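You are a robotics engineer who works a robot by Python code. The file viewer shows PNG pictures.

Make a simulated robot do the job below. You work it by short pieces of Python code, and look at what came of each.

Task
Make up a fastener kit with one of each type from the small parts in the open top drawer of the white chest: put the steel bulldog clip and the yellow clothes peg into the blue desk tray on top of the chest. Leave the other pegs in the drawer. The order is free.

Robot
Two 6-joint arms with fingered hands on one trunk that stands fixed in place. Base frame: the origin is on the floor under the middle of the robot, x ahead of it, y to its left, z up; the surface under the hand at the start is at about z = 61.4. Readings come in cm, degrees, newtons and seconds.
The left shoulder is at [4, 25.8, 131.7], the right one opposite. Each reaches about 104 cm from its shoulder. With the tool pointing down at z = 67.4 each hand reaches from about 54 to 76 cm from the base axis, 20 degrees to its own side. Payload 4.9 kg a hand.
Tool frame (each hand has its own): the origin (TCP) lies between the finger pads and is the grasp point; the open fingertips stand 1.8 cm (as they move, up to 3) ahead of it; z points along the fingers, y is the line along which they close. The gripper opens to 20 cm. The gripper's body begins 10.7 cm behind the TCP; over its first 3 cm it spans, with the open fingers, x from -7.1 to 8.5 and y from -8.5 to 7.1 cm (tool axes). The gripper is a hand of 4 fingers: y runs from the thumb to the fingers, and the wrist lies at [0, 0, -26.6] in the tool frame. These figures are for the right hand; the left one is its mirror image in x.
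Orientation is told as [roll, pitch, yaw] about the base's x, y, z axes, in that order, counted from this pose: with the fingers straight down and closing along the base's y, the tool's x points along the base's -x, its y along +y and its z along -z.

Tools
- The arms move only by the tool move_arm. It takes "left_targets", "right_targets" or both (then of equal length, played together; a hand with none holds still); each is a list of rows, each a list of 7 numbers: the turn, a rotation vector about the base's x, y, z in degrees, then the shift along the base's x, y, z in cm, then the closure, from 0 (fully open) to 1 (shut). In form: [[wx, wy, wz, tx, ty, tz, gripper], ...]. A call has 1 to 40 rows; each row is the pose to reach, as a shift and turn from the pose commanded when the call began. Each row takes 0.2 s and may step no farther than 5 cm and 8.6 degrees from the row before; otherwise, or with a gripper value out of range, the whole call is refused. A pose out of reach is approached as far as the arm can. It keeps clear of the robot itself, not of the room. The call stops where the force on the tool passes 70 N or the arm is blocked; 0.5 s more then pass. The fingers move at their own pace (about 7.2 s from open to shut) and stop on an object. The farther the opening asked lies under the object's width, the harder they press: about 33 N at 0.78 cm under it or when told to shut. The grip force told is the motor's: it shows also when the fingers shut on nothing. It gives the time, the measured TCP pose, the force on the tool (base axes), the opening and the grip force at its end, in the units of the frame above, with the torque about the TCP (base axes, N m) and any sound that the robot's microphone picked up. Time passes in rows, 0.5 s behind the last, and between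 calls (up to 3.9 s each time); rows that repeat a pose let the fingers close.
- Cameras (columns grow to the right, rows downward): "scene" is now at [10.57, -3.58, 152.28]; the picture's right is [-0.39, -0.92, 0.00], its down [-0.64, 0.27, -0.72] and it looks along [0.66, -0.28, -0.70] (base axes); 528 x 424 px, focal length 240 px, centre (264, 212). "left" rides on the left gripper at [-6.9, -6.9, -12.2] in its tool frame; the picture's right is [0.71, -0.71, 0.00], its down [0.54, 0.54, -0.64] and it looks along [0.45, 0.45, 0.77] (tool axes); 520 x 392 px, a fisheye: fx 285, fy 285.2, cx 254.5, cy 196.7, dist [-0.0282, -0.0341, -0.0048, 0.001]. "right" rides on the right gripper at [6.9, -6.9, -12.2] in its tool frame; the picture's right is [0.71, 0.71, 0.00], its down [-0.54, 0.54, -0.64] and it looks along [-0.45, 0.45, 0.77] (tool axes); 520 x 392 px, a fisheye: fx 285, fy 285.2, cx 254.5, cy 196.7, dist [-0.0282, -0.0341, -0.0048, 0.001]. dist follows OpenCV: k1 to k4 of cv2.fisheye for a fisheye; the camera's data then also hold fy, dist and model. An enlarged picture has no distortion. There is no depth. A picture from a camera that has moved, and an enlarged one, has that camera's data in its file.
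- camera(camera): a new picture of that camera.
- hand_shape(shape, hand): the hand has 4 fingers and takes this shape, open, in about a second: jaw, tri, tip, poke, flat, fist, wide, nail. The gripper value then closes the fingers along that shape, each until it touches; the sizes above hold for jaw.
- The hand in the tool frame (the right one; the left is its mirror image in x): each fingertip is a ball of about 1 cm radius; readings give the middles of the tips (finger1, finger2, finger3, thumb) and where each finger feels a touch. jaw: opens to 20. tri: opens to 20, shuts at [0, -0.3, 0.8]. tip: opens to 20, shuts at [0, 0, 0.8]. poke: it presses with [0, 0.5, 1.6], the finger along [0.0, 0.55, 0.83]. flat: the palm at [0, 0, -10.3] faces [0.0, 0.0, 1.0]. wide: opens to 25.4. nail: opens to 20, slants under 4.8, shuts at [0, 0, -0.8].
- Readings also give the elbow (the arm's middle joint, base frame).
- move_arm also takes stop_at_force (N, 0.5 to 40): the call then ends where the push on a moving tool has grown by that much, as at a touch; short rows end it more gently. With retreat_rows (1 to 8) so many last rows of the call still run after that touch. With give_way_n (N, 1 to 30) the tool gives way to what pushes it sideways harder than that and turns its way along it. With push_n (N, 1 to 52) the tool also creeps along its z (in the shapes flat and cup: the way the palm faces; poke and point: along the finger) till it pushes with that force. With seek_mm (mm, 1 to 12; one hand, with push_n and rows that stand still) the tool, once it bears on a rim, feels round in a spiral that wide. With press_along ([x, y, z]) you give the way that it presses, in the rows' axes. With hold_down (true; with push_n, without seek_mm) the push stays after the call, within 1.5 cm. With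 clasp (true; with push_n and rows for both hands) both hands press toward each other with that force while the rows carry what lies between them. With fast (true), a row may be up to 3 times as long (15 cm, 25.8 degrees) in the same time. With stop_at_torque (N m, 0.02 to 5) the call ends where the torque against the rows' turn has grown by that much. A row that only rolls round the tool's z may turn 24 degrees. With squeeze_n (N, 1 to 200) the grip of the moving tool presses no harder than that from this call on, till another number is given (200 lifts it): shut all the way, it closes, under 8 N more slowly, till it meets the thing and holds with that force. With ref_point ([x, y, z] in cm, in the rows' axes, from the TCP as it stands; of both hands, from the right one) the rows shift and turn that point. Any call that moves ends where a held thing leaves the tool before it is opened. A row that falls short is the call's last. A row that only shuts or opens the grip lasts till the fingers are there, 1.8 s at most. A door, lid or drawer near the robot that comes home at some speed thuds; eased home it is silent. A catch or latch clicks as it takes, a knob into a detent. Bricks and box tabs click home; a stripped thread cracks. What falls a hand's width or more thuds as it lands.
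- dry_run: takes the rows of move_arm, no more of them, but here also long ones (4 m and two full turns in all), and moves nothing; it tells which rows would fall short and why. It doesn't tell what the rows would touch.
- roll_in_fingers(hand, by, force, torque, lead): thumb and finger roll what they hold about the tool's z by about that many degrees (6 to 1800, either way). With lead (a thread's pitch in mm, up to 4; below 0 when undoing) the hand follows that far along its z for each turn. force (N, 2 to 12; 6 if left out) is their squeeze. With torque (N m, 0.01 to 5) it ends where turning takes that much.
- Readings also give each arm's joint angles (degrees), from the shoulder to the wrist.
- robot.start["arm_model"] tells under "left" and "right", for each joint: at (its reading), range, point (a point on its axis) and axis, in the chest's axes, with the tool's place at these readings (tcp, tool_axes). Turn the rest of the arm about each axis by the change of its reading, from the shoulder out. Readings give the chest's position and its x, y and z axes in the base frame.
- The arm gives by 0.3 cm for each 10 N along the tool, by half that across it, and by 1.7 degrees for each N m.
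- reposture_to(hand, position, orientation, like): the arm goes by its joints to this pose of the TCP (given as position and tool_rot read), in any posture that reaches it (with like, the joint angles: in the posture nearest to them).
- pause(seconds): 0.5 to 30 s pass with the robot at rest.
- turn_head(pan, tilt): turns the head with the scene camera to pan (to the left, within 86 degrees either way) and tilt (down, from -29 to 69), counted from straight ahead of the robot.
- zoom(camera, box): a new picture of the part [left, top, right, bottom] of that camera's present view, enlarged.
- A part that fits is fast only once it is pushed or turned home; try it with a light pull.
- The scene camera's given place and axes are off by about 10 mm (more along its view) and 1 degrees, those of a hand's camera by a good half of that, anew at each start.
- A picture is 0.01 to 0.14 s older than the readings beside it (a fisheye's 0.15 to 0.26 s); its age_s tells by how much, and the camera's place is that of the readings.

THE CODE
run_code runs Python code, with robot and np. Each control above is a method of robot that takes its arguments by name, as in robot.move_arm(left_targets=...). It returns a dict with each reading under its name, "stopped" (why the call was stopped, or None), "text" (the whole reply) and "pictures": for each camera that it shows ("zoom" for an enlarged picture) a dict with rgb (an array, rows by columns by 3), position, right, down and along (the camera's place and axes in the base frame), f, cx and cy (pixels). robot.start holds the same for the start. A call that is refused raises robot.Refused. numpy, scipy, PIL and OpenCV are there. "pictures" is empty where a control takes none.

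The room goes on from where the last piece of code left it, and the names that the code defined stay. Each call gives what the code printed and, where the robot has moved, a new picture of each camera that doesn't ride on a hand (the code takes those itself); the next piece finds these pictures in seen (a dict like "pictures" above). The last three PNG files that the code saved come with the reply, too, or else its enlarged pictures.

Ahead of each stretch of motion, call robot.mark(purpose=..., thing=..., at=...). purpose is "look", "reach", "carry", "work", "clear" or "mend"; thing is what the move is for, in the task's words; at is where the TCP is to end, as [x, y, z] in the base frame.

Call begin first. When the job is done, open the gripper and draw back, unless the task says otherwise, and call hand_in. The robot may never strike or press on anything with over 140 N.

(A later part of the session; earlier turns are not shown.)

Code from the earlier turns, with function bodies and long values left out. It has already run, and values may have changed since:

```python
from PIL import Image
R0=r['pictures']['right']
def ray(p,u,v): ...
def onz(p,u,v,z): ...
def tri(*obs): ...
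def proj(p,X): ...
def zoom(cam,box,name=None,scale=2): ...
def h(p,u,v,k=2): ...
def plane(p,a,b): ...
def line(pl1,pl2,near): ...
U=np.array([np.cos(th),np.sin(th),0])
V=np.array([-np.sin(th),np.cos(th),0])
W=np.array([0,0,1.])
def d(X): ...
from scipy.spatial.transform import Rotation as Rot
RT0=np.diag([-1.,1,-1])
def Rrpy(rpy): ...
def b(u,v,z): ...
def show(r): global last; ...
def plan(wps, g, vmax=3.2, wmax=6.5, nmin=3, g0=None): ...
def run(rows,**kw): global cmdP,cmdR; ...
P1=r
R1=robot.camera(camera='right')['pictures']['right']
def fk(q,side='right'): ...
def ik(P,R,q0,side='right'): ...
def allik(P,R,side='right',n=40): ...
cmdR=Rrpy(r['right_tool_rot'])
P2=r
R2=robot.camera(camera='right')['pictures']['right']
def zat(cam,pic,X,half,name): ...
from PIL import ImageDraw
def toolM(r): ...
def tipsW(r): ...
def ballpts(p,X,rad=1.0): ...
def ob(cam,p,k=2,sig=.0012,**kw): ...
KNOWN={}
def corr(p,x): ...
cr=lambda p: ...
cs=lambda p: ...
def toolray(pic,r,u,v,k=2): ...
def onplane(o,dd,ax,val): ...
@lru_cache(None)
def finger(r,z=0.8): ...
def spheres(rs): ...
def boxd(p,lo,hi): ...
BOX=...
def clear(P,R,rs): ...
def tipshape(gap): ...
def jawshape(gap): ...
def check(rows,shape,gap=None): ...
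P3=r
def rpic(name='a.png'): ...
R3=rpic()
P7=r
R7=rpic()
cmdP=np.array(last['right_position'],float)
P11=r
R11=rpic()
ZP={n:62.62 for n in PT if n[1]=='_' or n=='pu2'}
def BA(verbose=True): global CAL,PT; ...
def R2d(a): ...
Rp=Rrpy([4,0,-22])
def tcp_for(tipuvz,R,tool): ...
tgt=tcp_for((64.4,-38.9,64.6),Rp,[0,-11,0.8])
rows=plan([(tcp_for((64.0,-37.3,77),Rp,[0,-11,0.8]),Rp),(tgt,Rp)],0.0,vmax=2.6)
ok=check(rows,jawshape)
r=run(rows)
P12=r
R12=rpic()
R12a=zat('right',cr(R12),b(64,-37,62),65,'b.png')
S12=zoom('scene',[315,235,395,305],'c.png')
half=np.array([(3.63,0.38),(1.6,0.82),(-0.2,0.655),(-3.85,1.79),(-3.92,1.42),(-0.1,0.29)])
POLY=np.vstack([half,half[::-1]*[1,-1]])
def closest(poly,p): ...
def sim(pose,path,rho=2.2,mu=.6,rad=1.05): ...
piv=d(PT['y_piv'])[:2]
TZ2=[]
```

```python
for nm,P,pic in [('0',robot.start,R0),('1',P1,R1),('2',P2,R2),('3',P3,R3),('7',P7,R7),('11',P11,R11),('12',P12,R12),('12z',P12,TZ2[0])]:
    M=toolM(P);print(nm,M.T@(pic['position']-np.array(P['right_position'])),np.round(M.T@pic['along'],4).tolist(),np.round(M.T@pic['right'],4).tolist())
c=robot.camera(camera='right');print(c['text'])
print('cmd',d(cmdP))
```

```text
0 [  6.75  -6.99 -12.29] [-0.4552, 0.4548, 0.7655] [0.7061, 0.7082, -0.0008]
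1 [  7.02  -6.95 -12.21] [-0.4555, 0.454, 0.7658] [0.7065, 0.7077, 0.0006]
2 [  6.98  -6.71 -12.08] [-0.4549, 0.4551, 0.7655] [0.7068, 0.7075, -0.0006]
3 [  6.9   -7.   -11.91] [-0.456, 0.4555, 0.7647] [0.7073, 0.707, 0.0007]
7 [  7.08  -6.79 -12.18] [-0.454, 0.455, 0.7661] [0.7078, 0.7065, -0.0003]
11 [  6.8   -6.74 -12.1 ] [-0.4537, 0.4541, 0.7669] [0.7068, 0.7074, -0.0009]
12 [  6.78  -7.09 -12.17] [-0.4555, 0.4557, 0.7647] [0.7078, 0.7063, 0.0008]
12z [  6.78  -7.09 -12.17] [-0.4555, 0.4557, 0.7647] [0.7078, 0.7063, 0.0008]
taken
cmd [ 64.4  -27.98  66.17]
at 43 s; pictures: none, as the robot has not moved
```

```python
CT=np.array([6.9,-6.88,-12.14])
def tcpcam(r,pic): return np.array(pic['position'])-toolM(r)@CT
def tipsC(r,pic,off=.35):
    out=[]
    for t in r['right_fingertips']:
        t=np.array(t,float);o=np.r_[t[:2],0];o/=np.linalg.norm(o);out.append(tcpcam(r,pic)+toolM(r)@(t+off*o))
    return out
for (i,uv),p in zip([(3,(563,663)),(0,(309,651)),(2,(489,507))],TZ2): ob('r',p,sig=.005,**{f'm{i}':uv})
for off in (0,.2,.5,.35):
    for i in (3,1,2): KNOWN[f'k{i}']=tipsC(P2,R2,off)[i]
    for i in (3,0,2): KNOWN[f'm{i}']=tipsC(P12,R12,off)[i]
    print(off);BA()
for n,a in dict(y_tip=(483,934),y_piv=(537,629),y_legfree=(809,277),y_legwall=(404,12),p_tip=(951,970),r_l1=(695,1033)).items():
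    print(n,d(PT[n]),d(onz(*h(cr(R12a),*a),62.62)))
print('wall',d(onz(*h(cr(R12a),380,3),62.62)))
print('tcp by cam',d(tcpcam(P12,R12)),'thumb',d(tipsC(P12,R12)[3]))
```

```text
0
{'r': array([-0.17, -0.2 ,  0.28, -0.03,  0.79,  0.31]), 's': array([ 0.29,  0.06, -0.55, -0.24, -0.3 ,  0.28])} rms 0.6560799888131666
[('y_tip', 'r', np.float64(1.6)), ('r_tip', 'r', np.float64(1.9)), ('r_l1', 'r', np.float64(1.5)), ('r_l2', 'r', np.float64(1.9)), ('y_tip', 'r', np.float64(1.9)), ('y_piv', 'r', np.float64(2.5)), ('p_tip', 'r', np.float64(1.9)), ('r_l1', 'r', np.float64(2.3)), ('r_l2', 'r', np.float64(2.3)), ('w_l1', 'r', np.float64(1.5)), ('w_tip', 'r', np.float64(1.6)), ('w_l1', 'r', np.float64(2.1)), ('k3', 'r', np.float64(1.8)), ('k2', 'r', np.float64(1.8)), ('y_tip', 'r', np.float64(2.2)), ('p_tip', 'r', np.float64(2.0)), ('r_tip', 'r', np.float64(2.2)), ('r_l1', 'r', np.float64(2.1)), ('r_l2', 'r', np.float64(1.8)), ('pu2', 'r', np.float64(1.8)), ('pu2', 'r', np.float64(2.8)), ('y_tip', 'r', np.float64(2.1)), ('y_piv', 'r', np.float64(1.7)), ('p_tip', 'r', np.float64(1.6)), ('r_l1', 'r', np.float64(2.3)), ('m3', 'r', np.float64(2.7)), ('m0', 'r', np.float64(1.9)), ('m2', 'r', np.float64(1.8))]
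0.2
{'r': array([-0.2 , -0.22,  0.2 , -0.04,  0.76,  0.12]), 's': array([ 0.34,  0.06, -0.6 , -0.19, -0.21,  0.03])} rms 0.6190161652150976
[('r_tip', 'r', np.float64(1.7)), ('r_l2', 'r', np.float64(1.7)), ('y_tip', 'r', np.float64(1.8)), ('y_piv', 'r', np.float64(2.4)), ('p_tip', 'r', np.float64(1.8)), ('r_l1', 'r', np.float64(2.1)), ('r_l2', 'r', np.float64(2.2)), ('w_tip', 'r', np.float64(1.6)), ('w_l1', 'r', np.float64(1.9)), ('k2', 'r', np.float64(1.7)), ('y_tip', 'r', np.float64(2.3)), ('p_tip', 'r', np.float64(2.0)), ('r_tip', 'r', np.float64(2.2)), ('r_l1', 'r', np.float64(2.2)), ('r_l2', 'r', np.float64(1.8)), ('pu2', 'r', np.float64(1.7)), ('pu2', 'r', np.float64(2.7)), ('y_tip', 'r', np.float64(2.2)), ('y_piv', 'r', np.float64(1.7)), ('r_l1', 'r', np.float64(2.3)), ('r_tip', 'r', np.float64(1.6)), ('m3', 'r', np.float64(2.4)), ('m0', 'r', np.float64(1.7))]
0.5
{'r': array([-0.24, -0.23,  0.07, -0.06,  0.71, -0.16]), 's': array([ 0.43,  0.05, -0.68, -0.08, -0.07, -0.33])} rms 0.621313605403765
[('y_tip', 'r', np.float64(1.6)), ('y_piv', 'r', np.float64(2.3)), ('p_tip', 'r', np.float64(1.5)), ('r_l1', 'r', np.float64(2.0)), ('r_l2', 'r', np.float64(2.1)), ('w_tip', 'r', np.float64(1.6)), ('w_l1', 'r', np.float64(1.7)), ('k3', 'r', np.float64(2.2)), ('k1', 'r', np.float64(2.7)), ('k2', 'r', np.float64(1.6)), ('y_tip', 'r', np.float64(2.3)), ('p_tip', 'r', np.float64(2.1)), ('r_tip', 'r', np.float64(2.1)), ('r_l1', 'r', np.float64(2.2)), ('r_l2', 'r', np.float64(1.7)), ('pu2', 'r', np.float64(1.6)), ('pu2', 'r', np.float64(2.4)), ('y_tip', 'r', np.float64(2.3)), ('y_piv', 'r', np.float64(1.8)), ('r_l1', 'r', np.float64(2.4)), ('r_tip', 'r', np.float64(1.9)), ('m3', 'r', np.float64(2.0)), ('m0', 'r', np.float64(2.6))]
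0.35
{'r': array([-0.22, -0.23,  0.14, -0.05,  0.74, -0.02]), 's': array([ 0.39,  0.05, -0.64, -0.14, -0.14, -0.15])} rms 0.6114532582205858
[('r_tip', 'r', np.float64(1.6)), ('y_tip', 'r', np.float64(1.7)), ('y_piv', 'r', np.float64(2.3)), ('p_tip', 'r', np.float64(1.6)), ('r_l1', 'r', np.float64(2.0)), ('r_l2', 'r', np.float64(2.1)), ('w_tip', 'r', np.float64(1.6)), ('w_l1', 'r', np.float64(1.8)), ('k3', 'r', np.float64(1.7)), ('k1', 'r', np.float64(1.7)), ('k2', 'r', np.float64(1.7)), ('y_tip', 'r', np.float64(2.3)), ('p_tip', 'r', np.float64(2.1)), ('r_tip', 'r', np.float64(2.2)), ('r_l1', 'r', np.float64(2.2)), ('r_l2', 'r', np.float64(1.8)), ('pu2', 'r', np.float64(1.7)), ('pu2', 'r', np.float64(2.5)), ('y_tip', 'r', np.float64(2.3)), ('y_piv', 'r', np.float64(1.8)), ('r_l1', 'r', np.float64(2.3)), ('r_tip', 'r', np.float64(1.7)), ('m3', 'r', np.float64(2.2)), ('m0', 'r', np.float64(2.0))]
y_tip [ 67.8  -36.77  62.67] [ 67.94 -36.86  62.62]
y_piv [ 64.36 -37.77  62.68] [ 64.48 -37.83  62.62]
y_legfree [ 60.22 -37.36  62.57] [ 60.19 -37.36  62.62]
y_legwall [ 61.09 -40.47  62.64] [ 61.09 -40.5   62.62]
p_tip [ 64.46 -32.56  62.57] [ 64.49 -32.61  62.62]
r_l1 [ 67.2  -34.39  62.68] [ 67.37 -34.43  62.62]
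wall [ 61.17 -40.65  62.62]
tcp by cam [ 64.25 -28.08  66.02] thumb [ 64.23 -39.3   64.35]
at 43 s; pictures: none, as the robot has not moved
```

```python
def rel(du,dv,dz): return cmdP+b(du,dv,dz)
robot.mark(purpose='work',thing='yellow clothes peg',at=[float(x) for x in rel(-.8,1.4,-1.65)])
rows=plan([(rel(0,-.2,-.7),cmdR),(rel(0,-.18,-1.25),cmdR),(rel(-.1,.1,-1.62),cmdR),(rel(-.5,.9,-1.65),cmdR)],0.0,vmax=0.35)
r=run(rows,stop_at_force=4);P13=r
R13=rpic()
print([d(x) for x in tipsC(r,R13)])
R13a=zoom('right',[60,0,200,120],'b.png')
```

```text
stopped None
clock 45.9
right_position [49.09, -48.9, 64.43]
right_tool_rot [4.3, 0.0, -21.9]
right_ft_force [0.7, -0.2, 0.8]
right_torque [0.01, -0.01, 0.01]
right_finger_gap 19.9
right_gripper_force 0.1
right_fingertips [[10.99, 0.08, 0.8], [0.03, 10.94, 0.85], [-11.0, 0.03, 0.78], [0.05, -10.96, 0.8]]
right_joint angles [4.6, 29.6, 0.0, 75.0, 63.4, -96.7, -46.8]
right_elbow [9.89, -44.16, 99.69]
right joints allow a turn about the tool's z of [220.0, -120.0]
uvz [ 63.83 -26.95  64.43]
[array([ 52.44, -27.01,  63.57]), array([ 63.73, -15.81,  64.36]), array([ 75.13, -27.02,  63.58]), array([ 63.74, -38.35,  62.71])]
at 46 s; pictures: scene, a.png, b.png
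```

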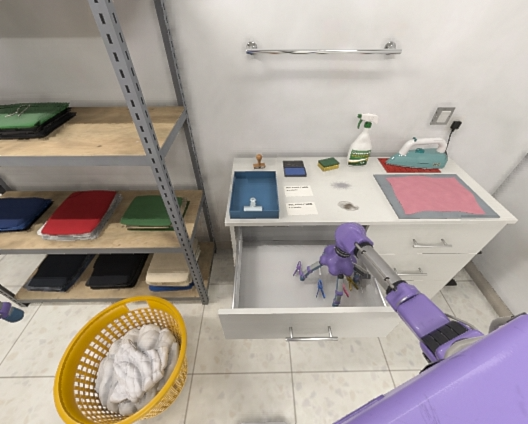

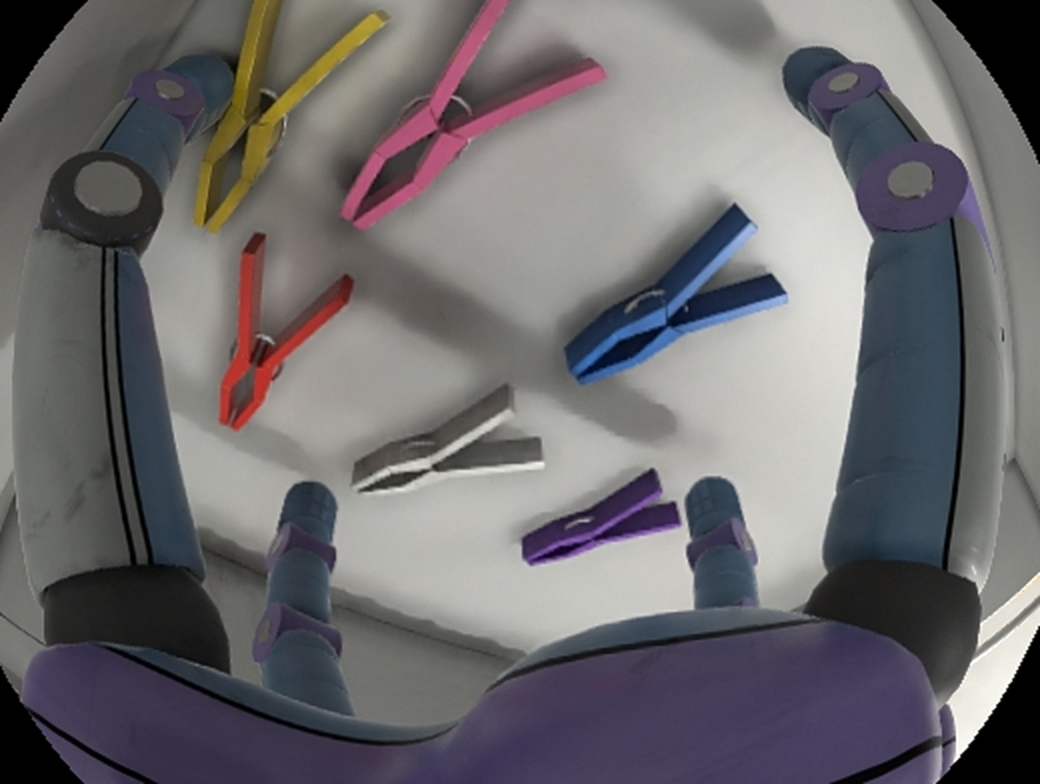

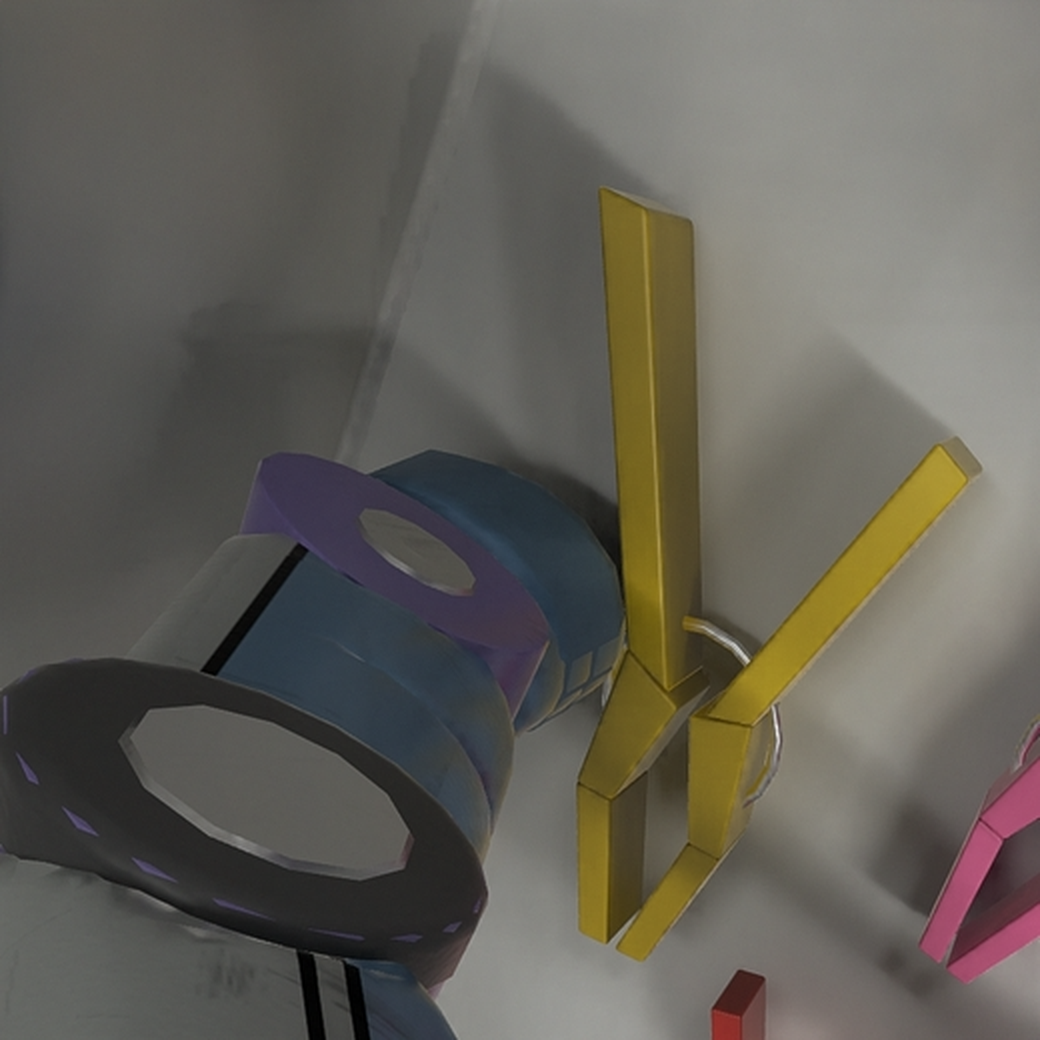

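```python
def pegpose(p,tip,piv,l1,l2,z=62.62):
    X=np.array([d(onz(*h(cr(p),*a),z))[:2] for a in (tip,piv,l1,l2)])
    ax=X[0]-(X[2]+X[3])/2;print(X.round(2).tolist(),'len',np.linalg.norm(ax).round(2));return np.r_[X[1],np.degrees(np.arctan2(ax[1],ax[0]))]
pp=pegpose(R13a,(612,946),(684,711),(955,462),(622,198));print(pp)
print('pink tip',d(onz(*h(cr(R13a),943,964),62.62)),'red leg',d(onz(*h(cr(R13a),727,1012),62.62)),'wall',d(onz(*h(cr(R13a),345,445),61.42)),d(onz(*h(cr(R13a),486,5),61.42)))
for du,dv in [(0,.7),(-.3,.7),(-.6,.7),(-.3,.55),(-.3,.85)]:
    print(du,dv,[sim(pp,[(63.74,-38.35),(63.74+du,-38.35+dv)],rho=rho,rad=closest(POLY,R2d(-np.radians(pp[2]))@(np.array([63.74,-38.35])-pp[:2]))[0]) for rho in (2.2,2.8)])
print(closest(POLY,R2d(-np.radians(pp[2]))@(np.array([63.74,-38.35])-pp[:2])))
```

```text
[[67.25, -35.94], [63.77, -36.52], [59.56, -35.56], [60.11, -38.77]] len 7.52
[ 63.77 -36.52   9.4 ]
pink tip [ 64.36 -32.51  62.62] red leg [ 67.12 -34.35  62.62] wall [ 64.35 -40.48  61.42] [ 60.01 -40.49  61.42]
0 0.7 [array([ 63.8 , -35.84,   7.27]), array([ 63.79, -35.83,   8.01])]
-0.3 0.7 [array([ 63.54, -35.86,   4.73]), array([ 63.51, -35.85,   6.34])]
-0.6 0.7 [array([ 63.27, -35.88,   2.26]), array([ 63.24, -35.86,   4.69])]
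-0.3 0.55 [array([ 63.53, -36.01,   5.18]), array([ 63.51, -36.  ,   6.63])]
-0.3 0.85 [array([ 63.54, -35.72,   4.29]), array([ 63.52, -35.7 ,   6.05])]
(np.float64(1.0557342357878825), array([-0.64, -0.79]))
at 46 s; pictures: none, as the robot has not moved
```

```python
rows1=plan([(rel(-.9,.58,0),cmdR)],0.0,vmax=0.5)
r=run(rows1,stop_at_force=4)
assert not r['stopped']
Rg=Rrpy([0,0,-65.5]);tgt=b(63.8,-31.7,65.3)
robot.mark(purpose='reach',thing='yellow clothes peg',at=[float(x) for x in b(63.8,-31.7,63.3)])
rows=plan([(rel(0.05,-.15,1.7),cmdR),(b(63.5,-28.9,65.9),Rrpy([2,0,-42])),(tgt,Rg)],0.53,vmax=0.6,wmax=2.6)
n=len(rows)
for i,w in enumerate(rows): w[6]=float(np.clip((i-3)/(n-5),0,1)*.53)
ok=check(rows,jawshape);assert ok
r=run(rows);P14=r
R14=rpic()
print([d(x) for x in tipsC(r,R14)])
R14a=zat('right',cr(R14),b(63.8,-36,63),85,'b.png')
S14=zoom('scene',[315,235,395,305],'c.png')
```

```text
stopped None
clock 47.4
right_position [48.35, -48.13, 64.47]
right_tool_rot [4.3, 0.0, -21.8]
right_ft_force [-0.3, 0.0, -0.2]
right_torque [-0.01, -0.01, -0.01]
right_finger_gap 19.9
right_gripper_force 0.1
right_fingertips [[10.99, 0.08, 0.8], [0.03, 10.94, 0.85], [-11.0, 0.03, 0.78], [0.05, -10.96, 0.8]]
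right_joint angles [3.2, 29.2, 0.0, 77.0, 63.2, -96.9, -45.7]
right_elbow [9.01, -44.02, 99.29]
right joints allow a turn about the tool's z of [210.0, -120.0]
uvz [ 62.86 -26.51  64.47]
[ 63.  -26.5  64.7] [(2.0, 'thtip', 'rwall'), (4.5, 'cam', 'rrail'), (5.1, 'f1tip', 'frontin')]
[ 63.  -26.5  65.2] [(2.0, 'thtip', 'rwall'), (4.7, 'cam', 'rrail'), (5.1, 'f1tip', 'frontin')]
[ 63.  -26.6  65.8] [(2.0, 'thtip', 'rwall'), (4.7, 'th1', 'rrail'), (5.1, 'f1tip', 'frontin')]
[ 63.  -26.6  66.2] [(1.9, 'thtip', 'rwall'), (4.4, 'th1', 'rrail'), (5.1, 'f1tip', 'frontin')]
[ 63.1 -26.7  66.2] [(2.1, 'thtip', 'rwall'), (3.7, 'th1', 'rrail'), (5.5, 'f1tip', 'frontin')]
[ 63.1 -26.9  66.2] [(2.0, 'th2', 'rwall'), (3.3, 'th1', 'rrail'), (5.8, 'f12', 'frontin')]
[ 63.2 -27.2  66.2] [(1.8, 'th2', 'rwall'), (3.0, 'th1', 'rrail'), (5.9, 'f12', 'frontin')]
[ 63.2 -27.5  66.1] [(1.7, 'th2', 'rwall'), (2.7, 'th1', 'rrail'), (6.1, 'f12', 'frontin')]
[ 63.3 -27.8  66.1] [(1.6, 'th2', 'rwall'), (2.5, 'th1', 'rrail'), (6.4, 'f12', 'frontin')]
[ 63.4 -28.2  66. ] [(1.5, 'th2', 'rwall'), (2.3, 'th1', 'rrail'), (6.7, 'f12', 'frontin')]
[ 63.4 -28.5  66. ] [(1.5, 'th2', 'rwall'), (2.1, 'th1', 'rrail'), (7.1, 'cam', 'front')]
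[ 63.5 -28.8  65.9] [(1.4, 'th1', 'rwall'), (2.0, 'th1', 'rrail'), (6.9, 'cam', 'front')]
[ 63.5 -29.1  65.9] [(1.3, 'th1', 'rwall'), (2.0, 'th1', 'rrail'), (6.8, 'cam', 'front')]
[ 63.6 -29.4  65.8] [(1.2, 'th1', 'rwall'), (1.9, 'th1', 'rrail'), (6.7, 'cam', 'front')]
[ 63.6 -29.7  65.8] [(1.2, 'th1', 'rwall'), (1.9, 'th1', 'rrail'), (6.6, 'cam', 'front')]
[ 63.7 -30.   65.7] [(1.2, 'th1', 'rwall'), (1.9, 'th1', 'rrail'), (6.5, 'cam', 'front')]
[ 63.7 -30.3  65.6] [(1.2, 'th1', 'rwall'), (1.9, 'th1', 'rrail'), (6.4, 'cam', 'front')]
[ 63.7 -30.6  65.6] [(1.2, 'th1', 'rwall'), (2.0, 'th1', 'rrail'), (6.4, 'cam', 'front')]
[ 63.7 -30.9  65.5] [(1.2, 'th1', 'rwall'), (2.0, 'th1', 'rrail'), (6.3, 'cam', 'front')]
[ 63.8 -31.2  65.4] [(1.2, 'th1', 'rwall'), (2.1, 'th1', 'rrail'), (6.3, 'cam', 'front')]
[ 63.8 -31.4  65.4] [(1.3, 'th1', 'rwall'), (2.2, 'th1', 'rrail'), (6.4, 'cam', 'front')]
[ 63.8 -31.6  65.3] [(1.3, 'th1', 'rwall'), (2.3, 'th1', 'rrail'), (6.4, 'cam', 'front')]
[ 63.8 -31.7  65.3] [(1.3, 'th1', 'rwall'), (2.3, 'th1', 'rrail'), (6.4, 'cam', 'front')]
every row is in reach
right fingertips at the last pose, as now bent (base frame): [[42.6, -43.2, 64.5], [57.2, -48.6, 64.5], [51.8, -63.2, 64.4], [37.2, -57.8, 64.3]]
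stopped None
clock 52.5
right_position [47.17, -53.24, 65.19]
right_tool_rot [0.4, 0.1, -65.2]
right_ft_force [0.3, 0.5, 0.3]
right_torque [0.03, -0.01, -0.01]
right_finger_gap 9.28
right_gripper_force 0.1
right_fingertips [[5.54, 0.04, 0.72], [-0.01, 5.53, 0.79], [-5.5, 0.01, 0.67], [-0.01, -5.58, 0.77]]
right_joint angles [2.7, 33.4, 0.0, 75.9, 63.7, -96.7, -3.4]
right_elbow [8.82, -46.27, 100.82]
right joints allow a turn about the tool's z of [170.0, -170.0]
uvz [ 63.68 -31.69  65.19]
[array([ 59.42, -27.65,  64.48]), array([ 67.72, -27.43,  64.44]), array([ 67.96, -35.71,  64.51]), array([ 59.64, -36.04,  64.37])]
at 52 s; pictures: scene, a.png, b.png, c.png
```

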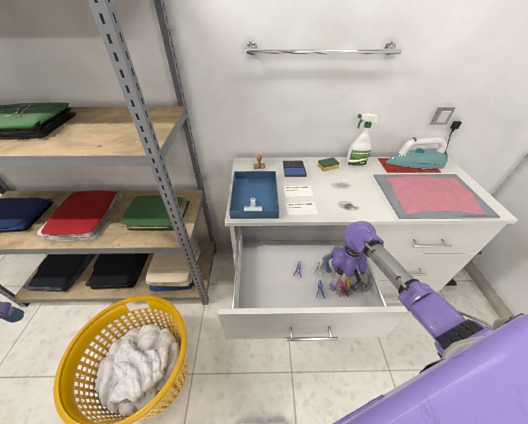

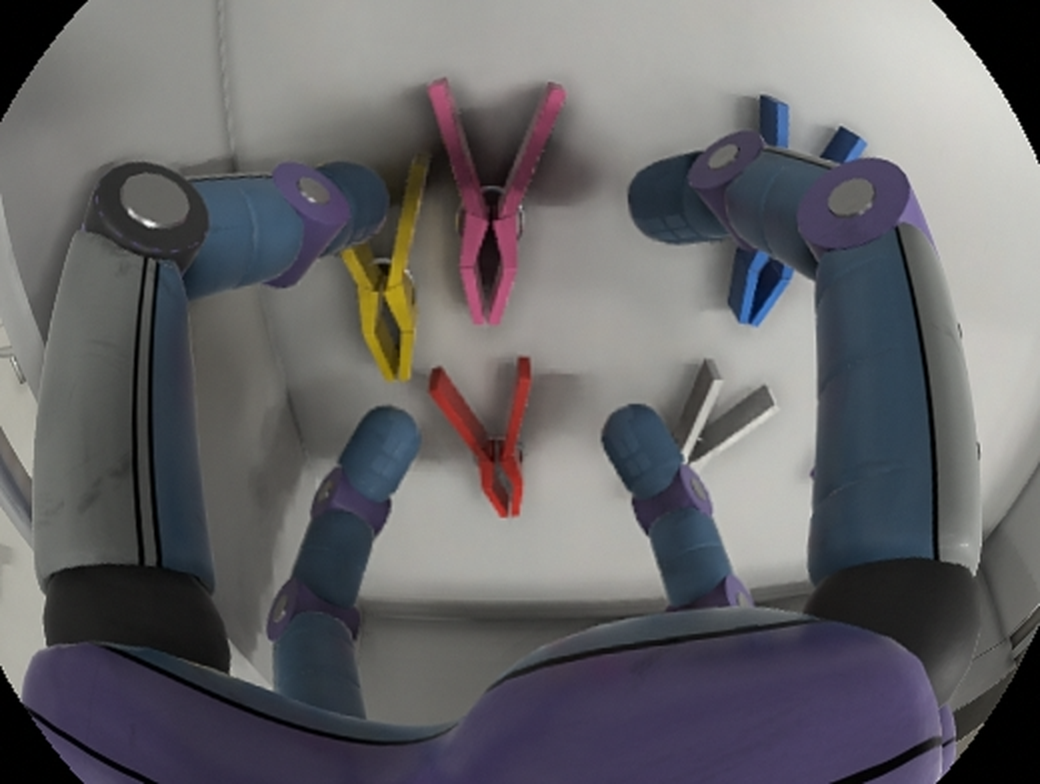

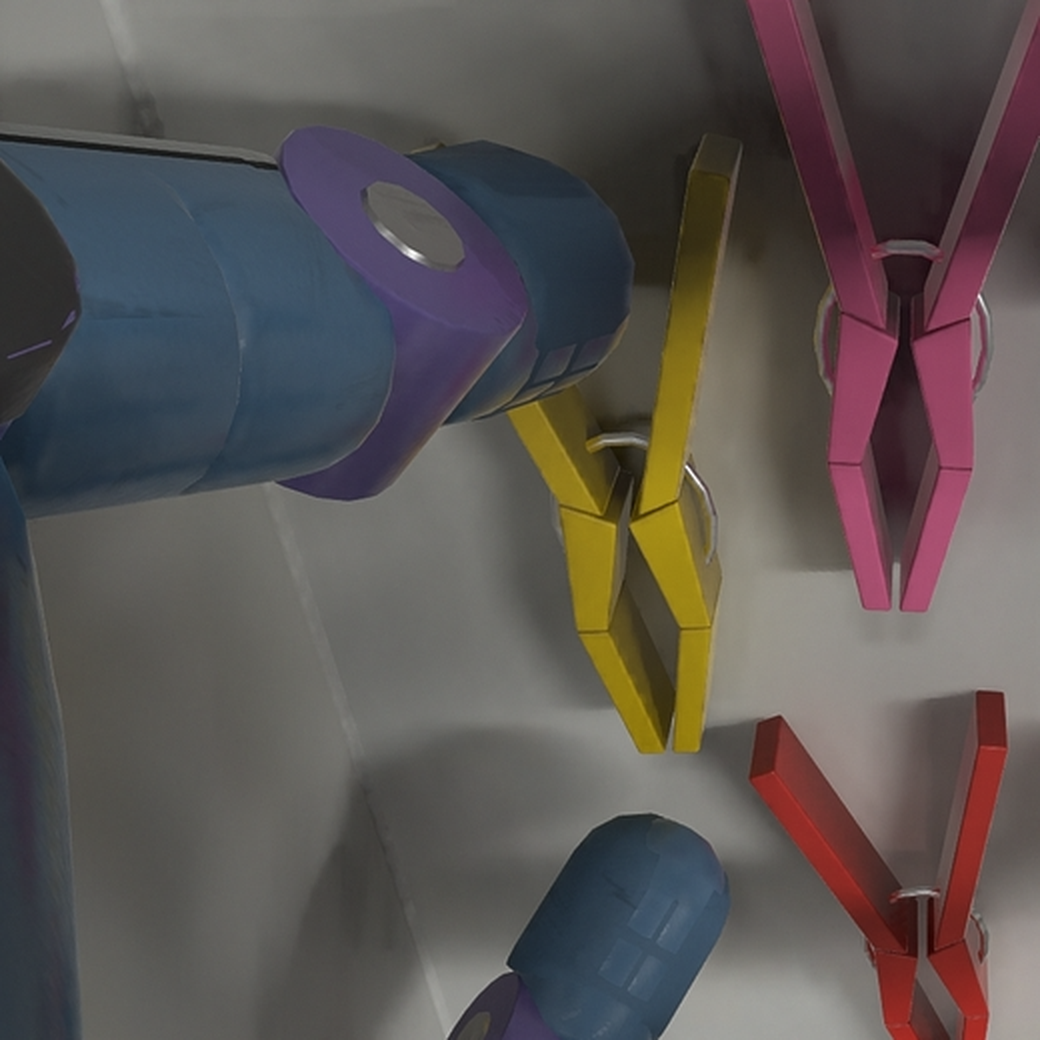

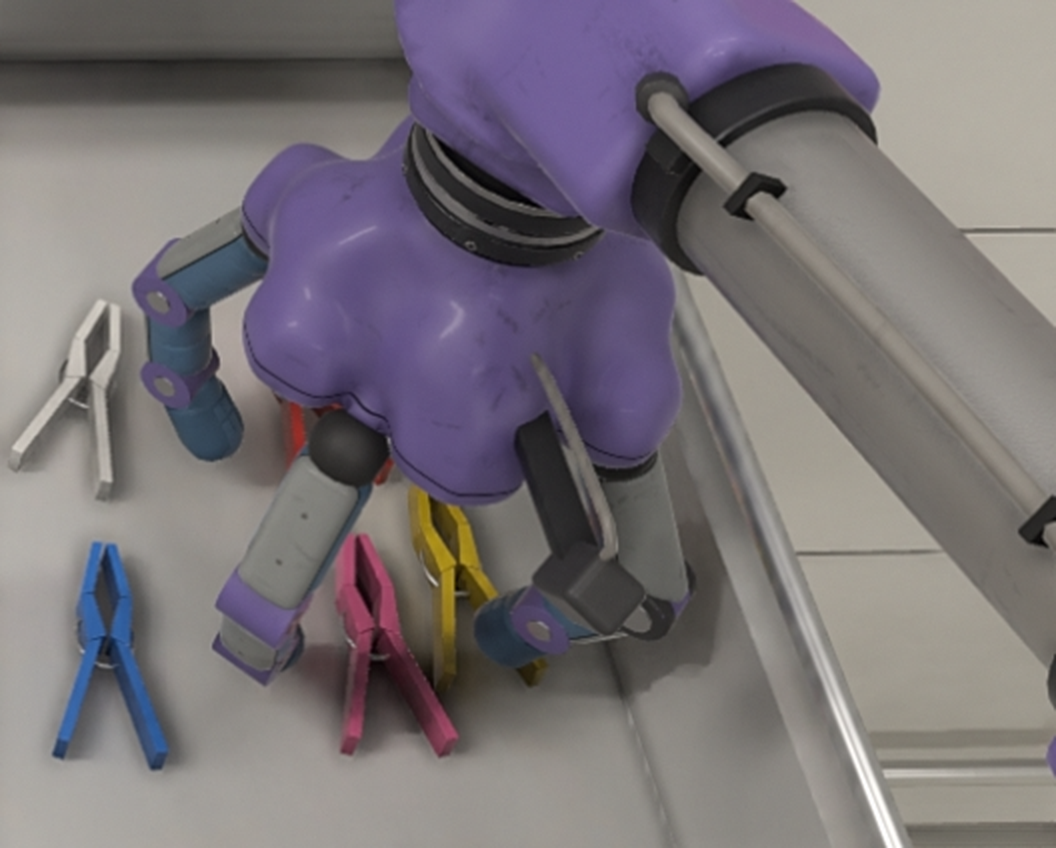

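```python
Y={n:d(onz(*h(cr(R14a),*a),62.62)) for n,a in dict(tip=(670,752),piv=(623,522),fl=(710,176),midw=(579,632),midf=(711,628),ptip=(896,610),rl1=(762,777)).items()}
print(Y)
e=Y['tip']-Y['piv'];print('angle',np.degrees(np.arctan2(e[1],e[0])))
e=Y['tip']-Y['fl'];print('angle by leg',np.degrees(np.arctan2(e[1],e[0])+np.arctan2(1.6,7.52)))
im=Image.fromarray(R14a['rgb']).resize((1040,1040),Image.LANCZOS);dr=ImageDraw.Draw(im)
for i in (2,3):
    X=tipsC(P14,R14)[i];dr.line([tuple(2*x+.5) for x in ballpts(cr(R14a),X,1.07)],fill='lime')
    X=X.copy();X[2]=62.62;dr.line([tuple(2*proj(cr(R14a),X+1.05*np.array([np.cos(t),np.sin(t),0]))+.5) for t in np.linspace(0,6.3,50)],fill='red')
im.save('a.png')
```

```text
{'tip': array([ 66.88, -35.52,  62.62]), 'piv': array([ 63.3 , -35.72,  62.62]), 'fl': array([ 59.24, -34.33,  62.62]), 'midw': array([ 64.92, -36.48,  62.62]), 'midf': array([ 64.82, -34.79,  62.62]), 'ptip': array([ 64.5 , -32.42,  62.62]), 'rl1': array([ 67.31, -34.28,  62.62])}
angle 3.250178533929308
angle by leg 3.2256852733394377
at 52 s; pictures: a.png
```

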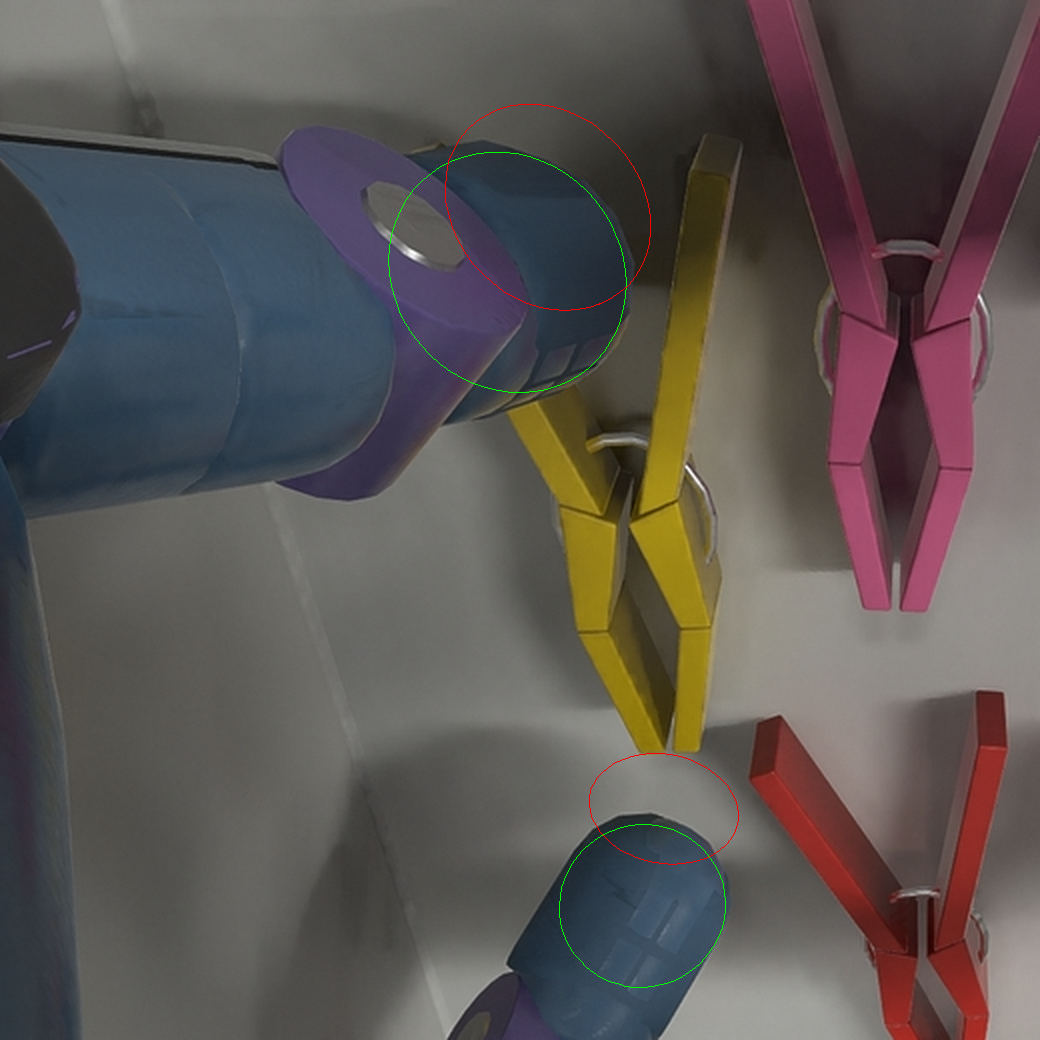

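```python
Rg2=Rot.from_rotvec(0.8*U+0.5*V+0.5*W,degrees=True)*cmdR
rows=plan([(rel(.45,.15,-.6),Rg2),(rel(.45,.15,-2.0),Rg2)],0.53,vmax=0.45)
r=run(rows,stop_at_force=2.5);P15=r
R15=rpic()
print([d(x) for x in tipsC(r,R15)])
R15a=zat('right',cr(R15),b(63.8,-36,63),85,'b.png')
```

```text
stopped stopped in row 8 (right hand): the force on the tool changed by as much as was asked; the commanded pose now lies on the row's line, as far along as the tool got
clock 54.6
right_position [47.62, -53.2, 63.55]
right_tool_rot [0.5, 0.8, -65.2]
right_ft_force [1.3, -0.1, 1.1]
right_torque [-0.05, -0.01, 0.0]
right_finger_gap 9.45
right_gripper_force 0.0
right_fingertips [[5.67, -0.03, 0.84], [0.03, 5.65, 0.77], [-5.75, 0.01, 0.82], [-0.01, -5.67, 0.8]]
right_joint angles [4.8, 31.7, 0.0, 71.5, 61.8, -94.7, -6.4]
right_elbow [9.85, -45.39, 100.27]
right_touch [None, None, [-5.58, -0.61, 2.02], None]
right joints allow a turn about the tool's z of [180.0, -160.0]
stopped in row 8 (right hand) the force on the tool changed by as much as was asked; the commanded pose now lies on the row's line, as far along as the tool got
uvz [ 64.08 -31.49  63.55]
[array([ 59.68, -27.46,  62.71]), array([ 68.18, -27.16,  62.75]), array([ 68.55, -35.72,  62.56]), array([ 59.98, -35.95,  62.61])]
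at 55 s; pictures: scene, a.png, b.png
```

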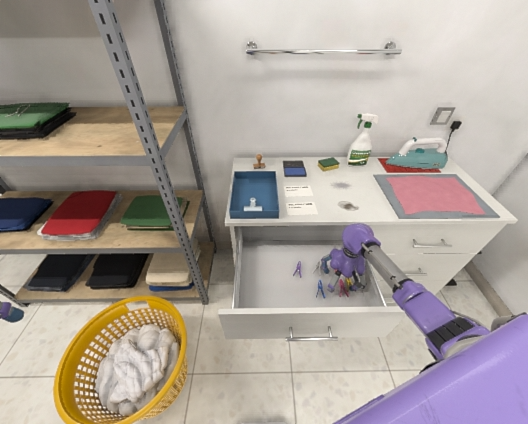

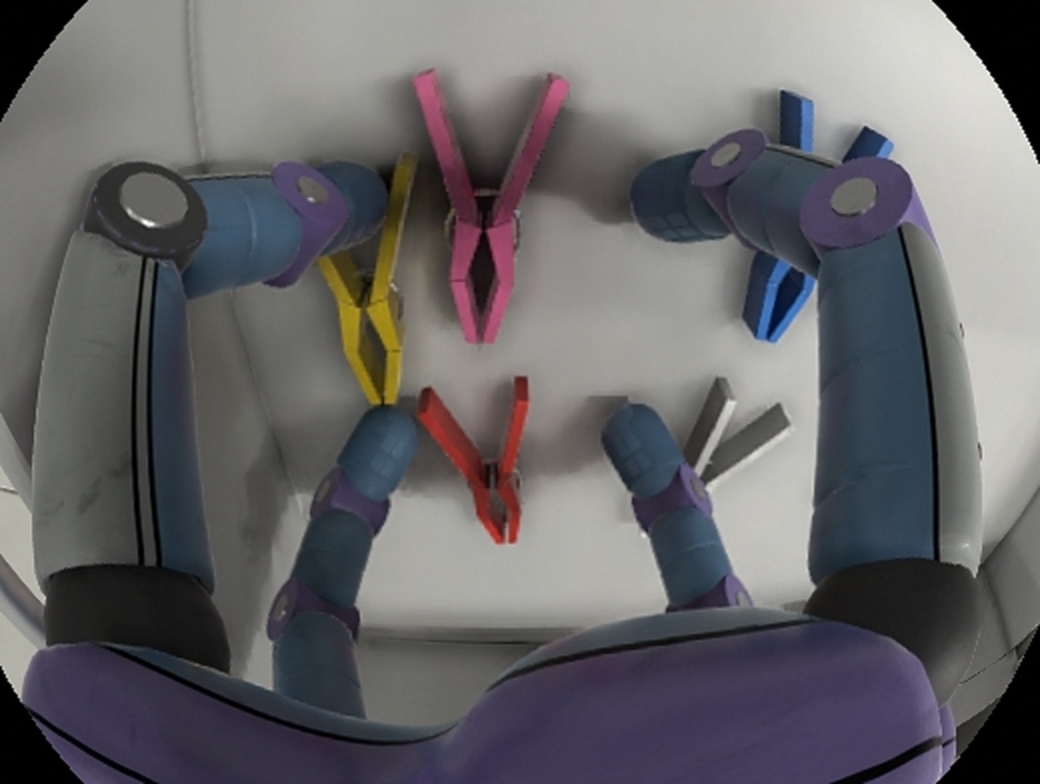

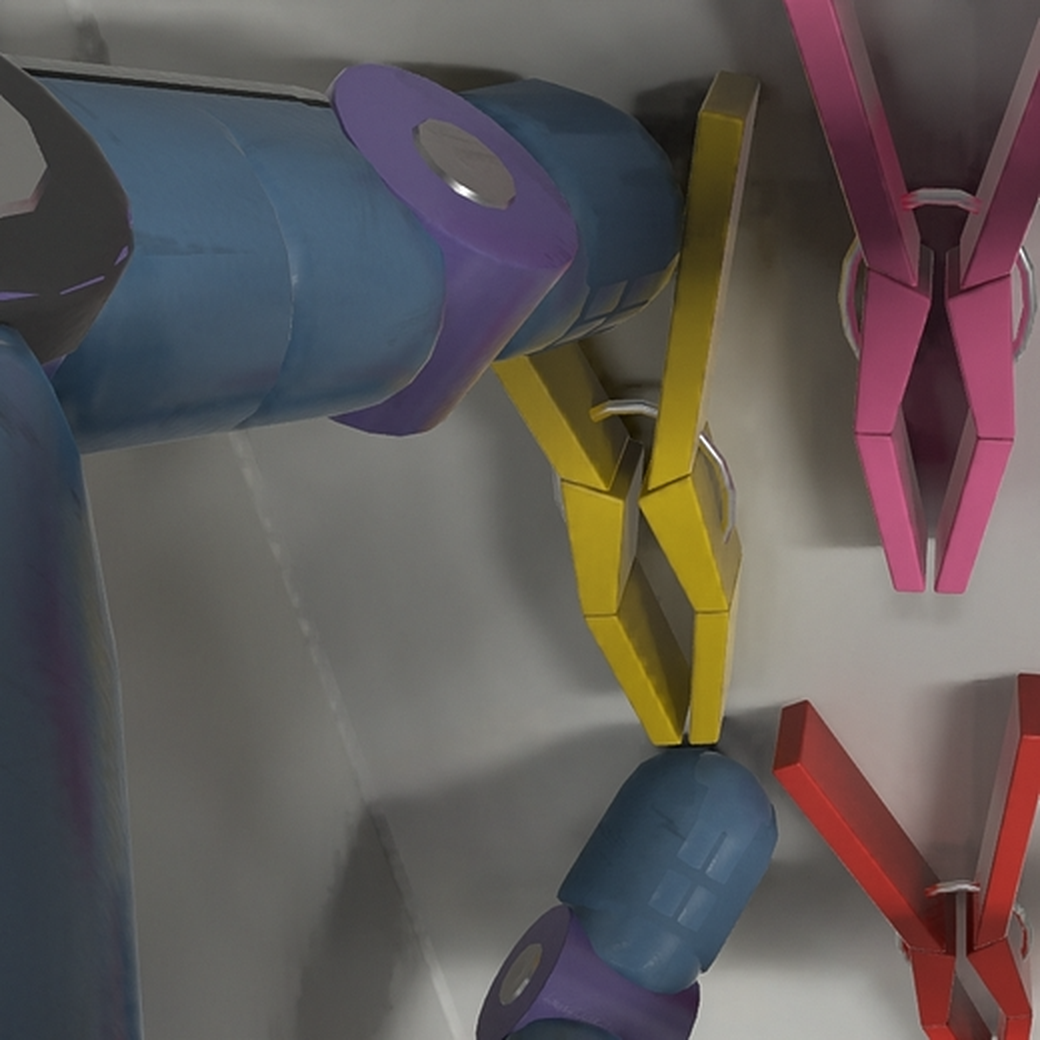

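```python
rows=[]
for i in range(1,7):
    s_=i/6;rows.append([0,0,0,*map(float,b(0.03,-0.58,0.0)*min(1,s_*1.15)),0.53+0.095*s_])
rows+=[rows[-1]]
r=run(rows,squeeze_n=8);P16=r
R16=rpic()
print([d(x) for x in tipsC(r,R16)])
R16a=zat('right',cr(R16),b(63.8,-36,63),85,'b.png')
```

```text
stopped None
clock 56.6
right_position [47.41, -53.78, 63.64]
right_tool_rot [0.4, 0.8, -65.2]
right_ft_force [0.4, 0.4, 2.8]
right_torque [-0.04, 0.05, 0.02]
right_finger_gap 7.23
right_gripper_force 1.6
right_fingertips [[4.18, -0.02, 0.7], [-0.06, 4.08, 0.75], [-4.5, 0.2, 0.74], [0.01, -4.72, 0.8]]
right_joint angles [4.8, 32.3, 0.0, 71.2, 62.4, -94.7, -6.7]
right_elbow [9.72, -45.63, 100.71]
right_touch [None, None, [-3.9, -0.4, 0.8], [-0.23, -4.62, 0.81]]
right joints allow a turn about the tool's z of [180.0, -160.0]
uvz [ 64.1  -32.1   63.64]
[array([ 60.8 , -28.93,  63.1 ]), array([ 67.2 , -28.83,  63.01]), array([ 67.8 , -35.17,  62.93]), array([ 60.64, -35.7 ,  62.9 ])]
at 57 s; pictures: scene, a.png, b.png
```

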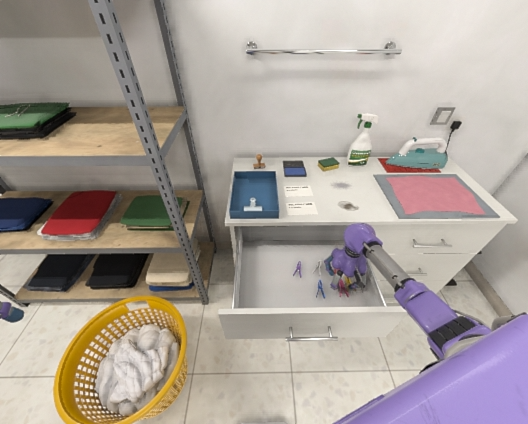

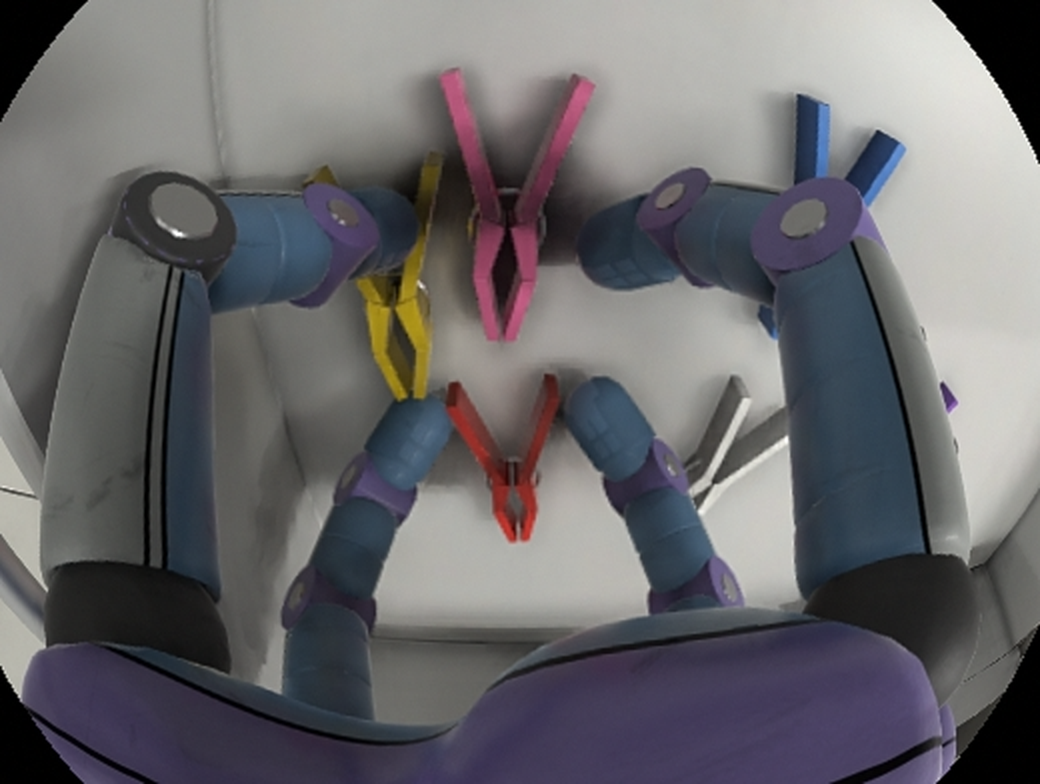

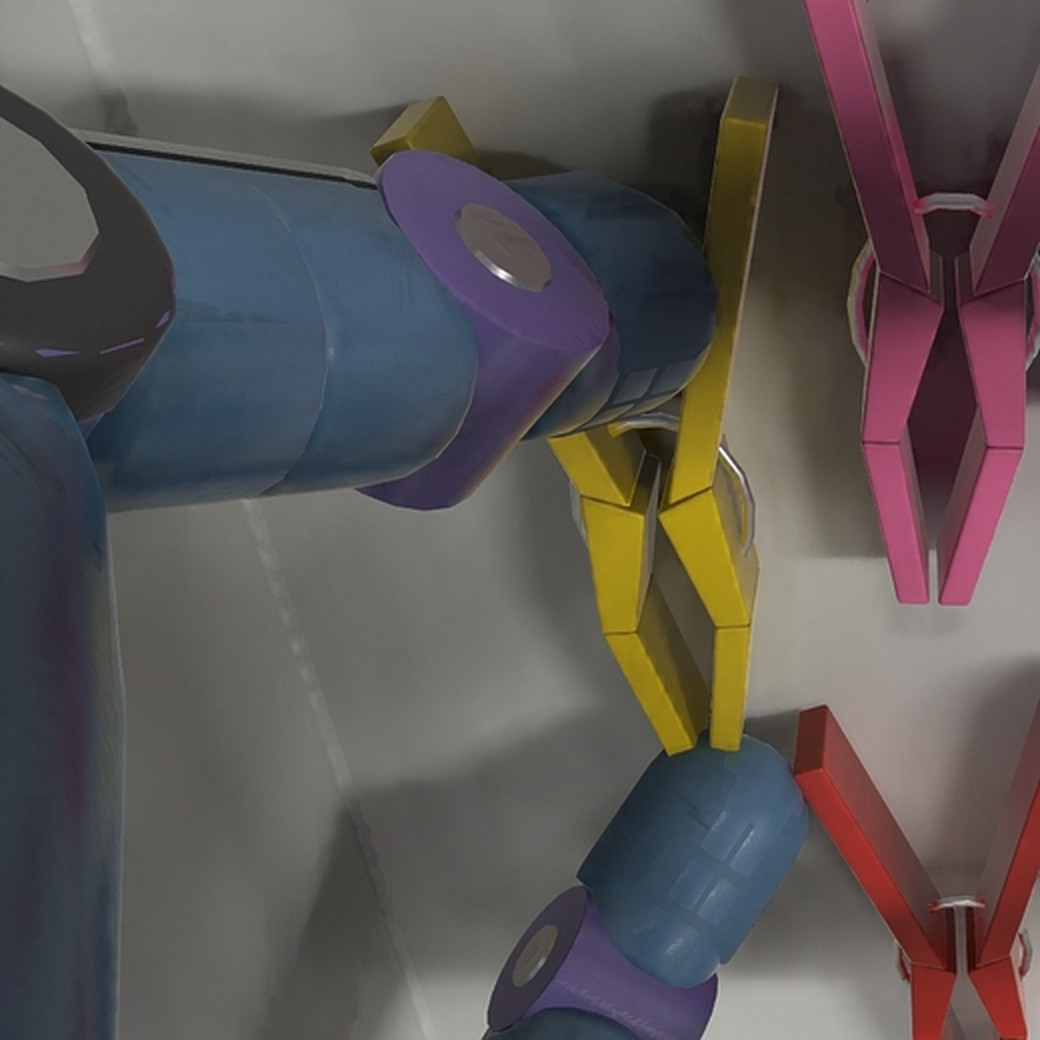

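```python
robot.mark(purpose='carry',thing='yellow clothes peg',at=[float(x) for x in b(89,0.8,86)])
rows=plan([(rel(0,0.0,2.0),cmdR),(rel(0,0.6,4.5),cmdR)],0.625,vmax=0.9)
r=run(rows);P17=r
R17=rpic()
R17a=zoom('right',[110,60,280,230],'b.png')
S17=zoom('scene',[315,235,395,305],'c.png')
```

```text
stopped None
clock 58.7
right_position [47.69, -53.19, 68.07]
right_tool_rot [0.5, 0.8, -65.2]
right_ft_force [0.4, 0.5, 0.5]
right_torque [0.04, 0.0, -0.04]
right_finger_gap 7.43
right_gripper_force 0.2
right_fingertips [[4.54, 0.04, 0.84], [0.05, 4.61, 0.75], [-4.56, 0.12, 0.84], [0.02, -4.8, 0.85]]
right_joint angles [2.9, 35.4, 0.0, 78.9, 67.9, -101.0, -0.2]
right_elbow [8.95, -47.37, 101.64]
right_touch [None, None, [-4.09, -0.57, 0.82], [-0.21, -4.65, 0.88]]
right joints allow a turn about the tool's z of [170.0, -170.0]
uvz [ 64.14 -31.45  68.07]
at 59 s; pictures: scene, a.png, b.png, c.png
```

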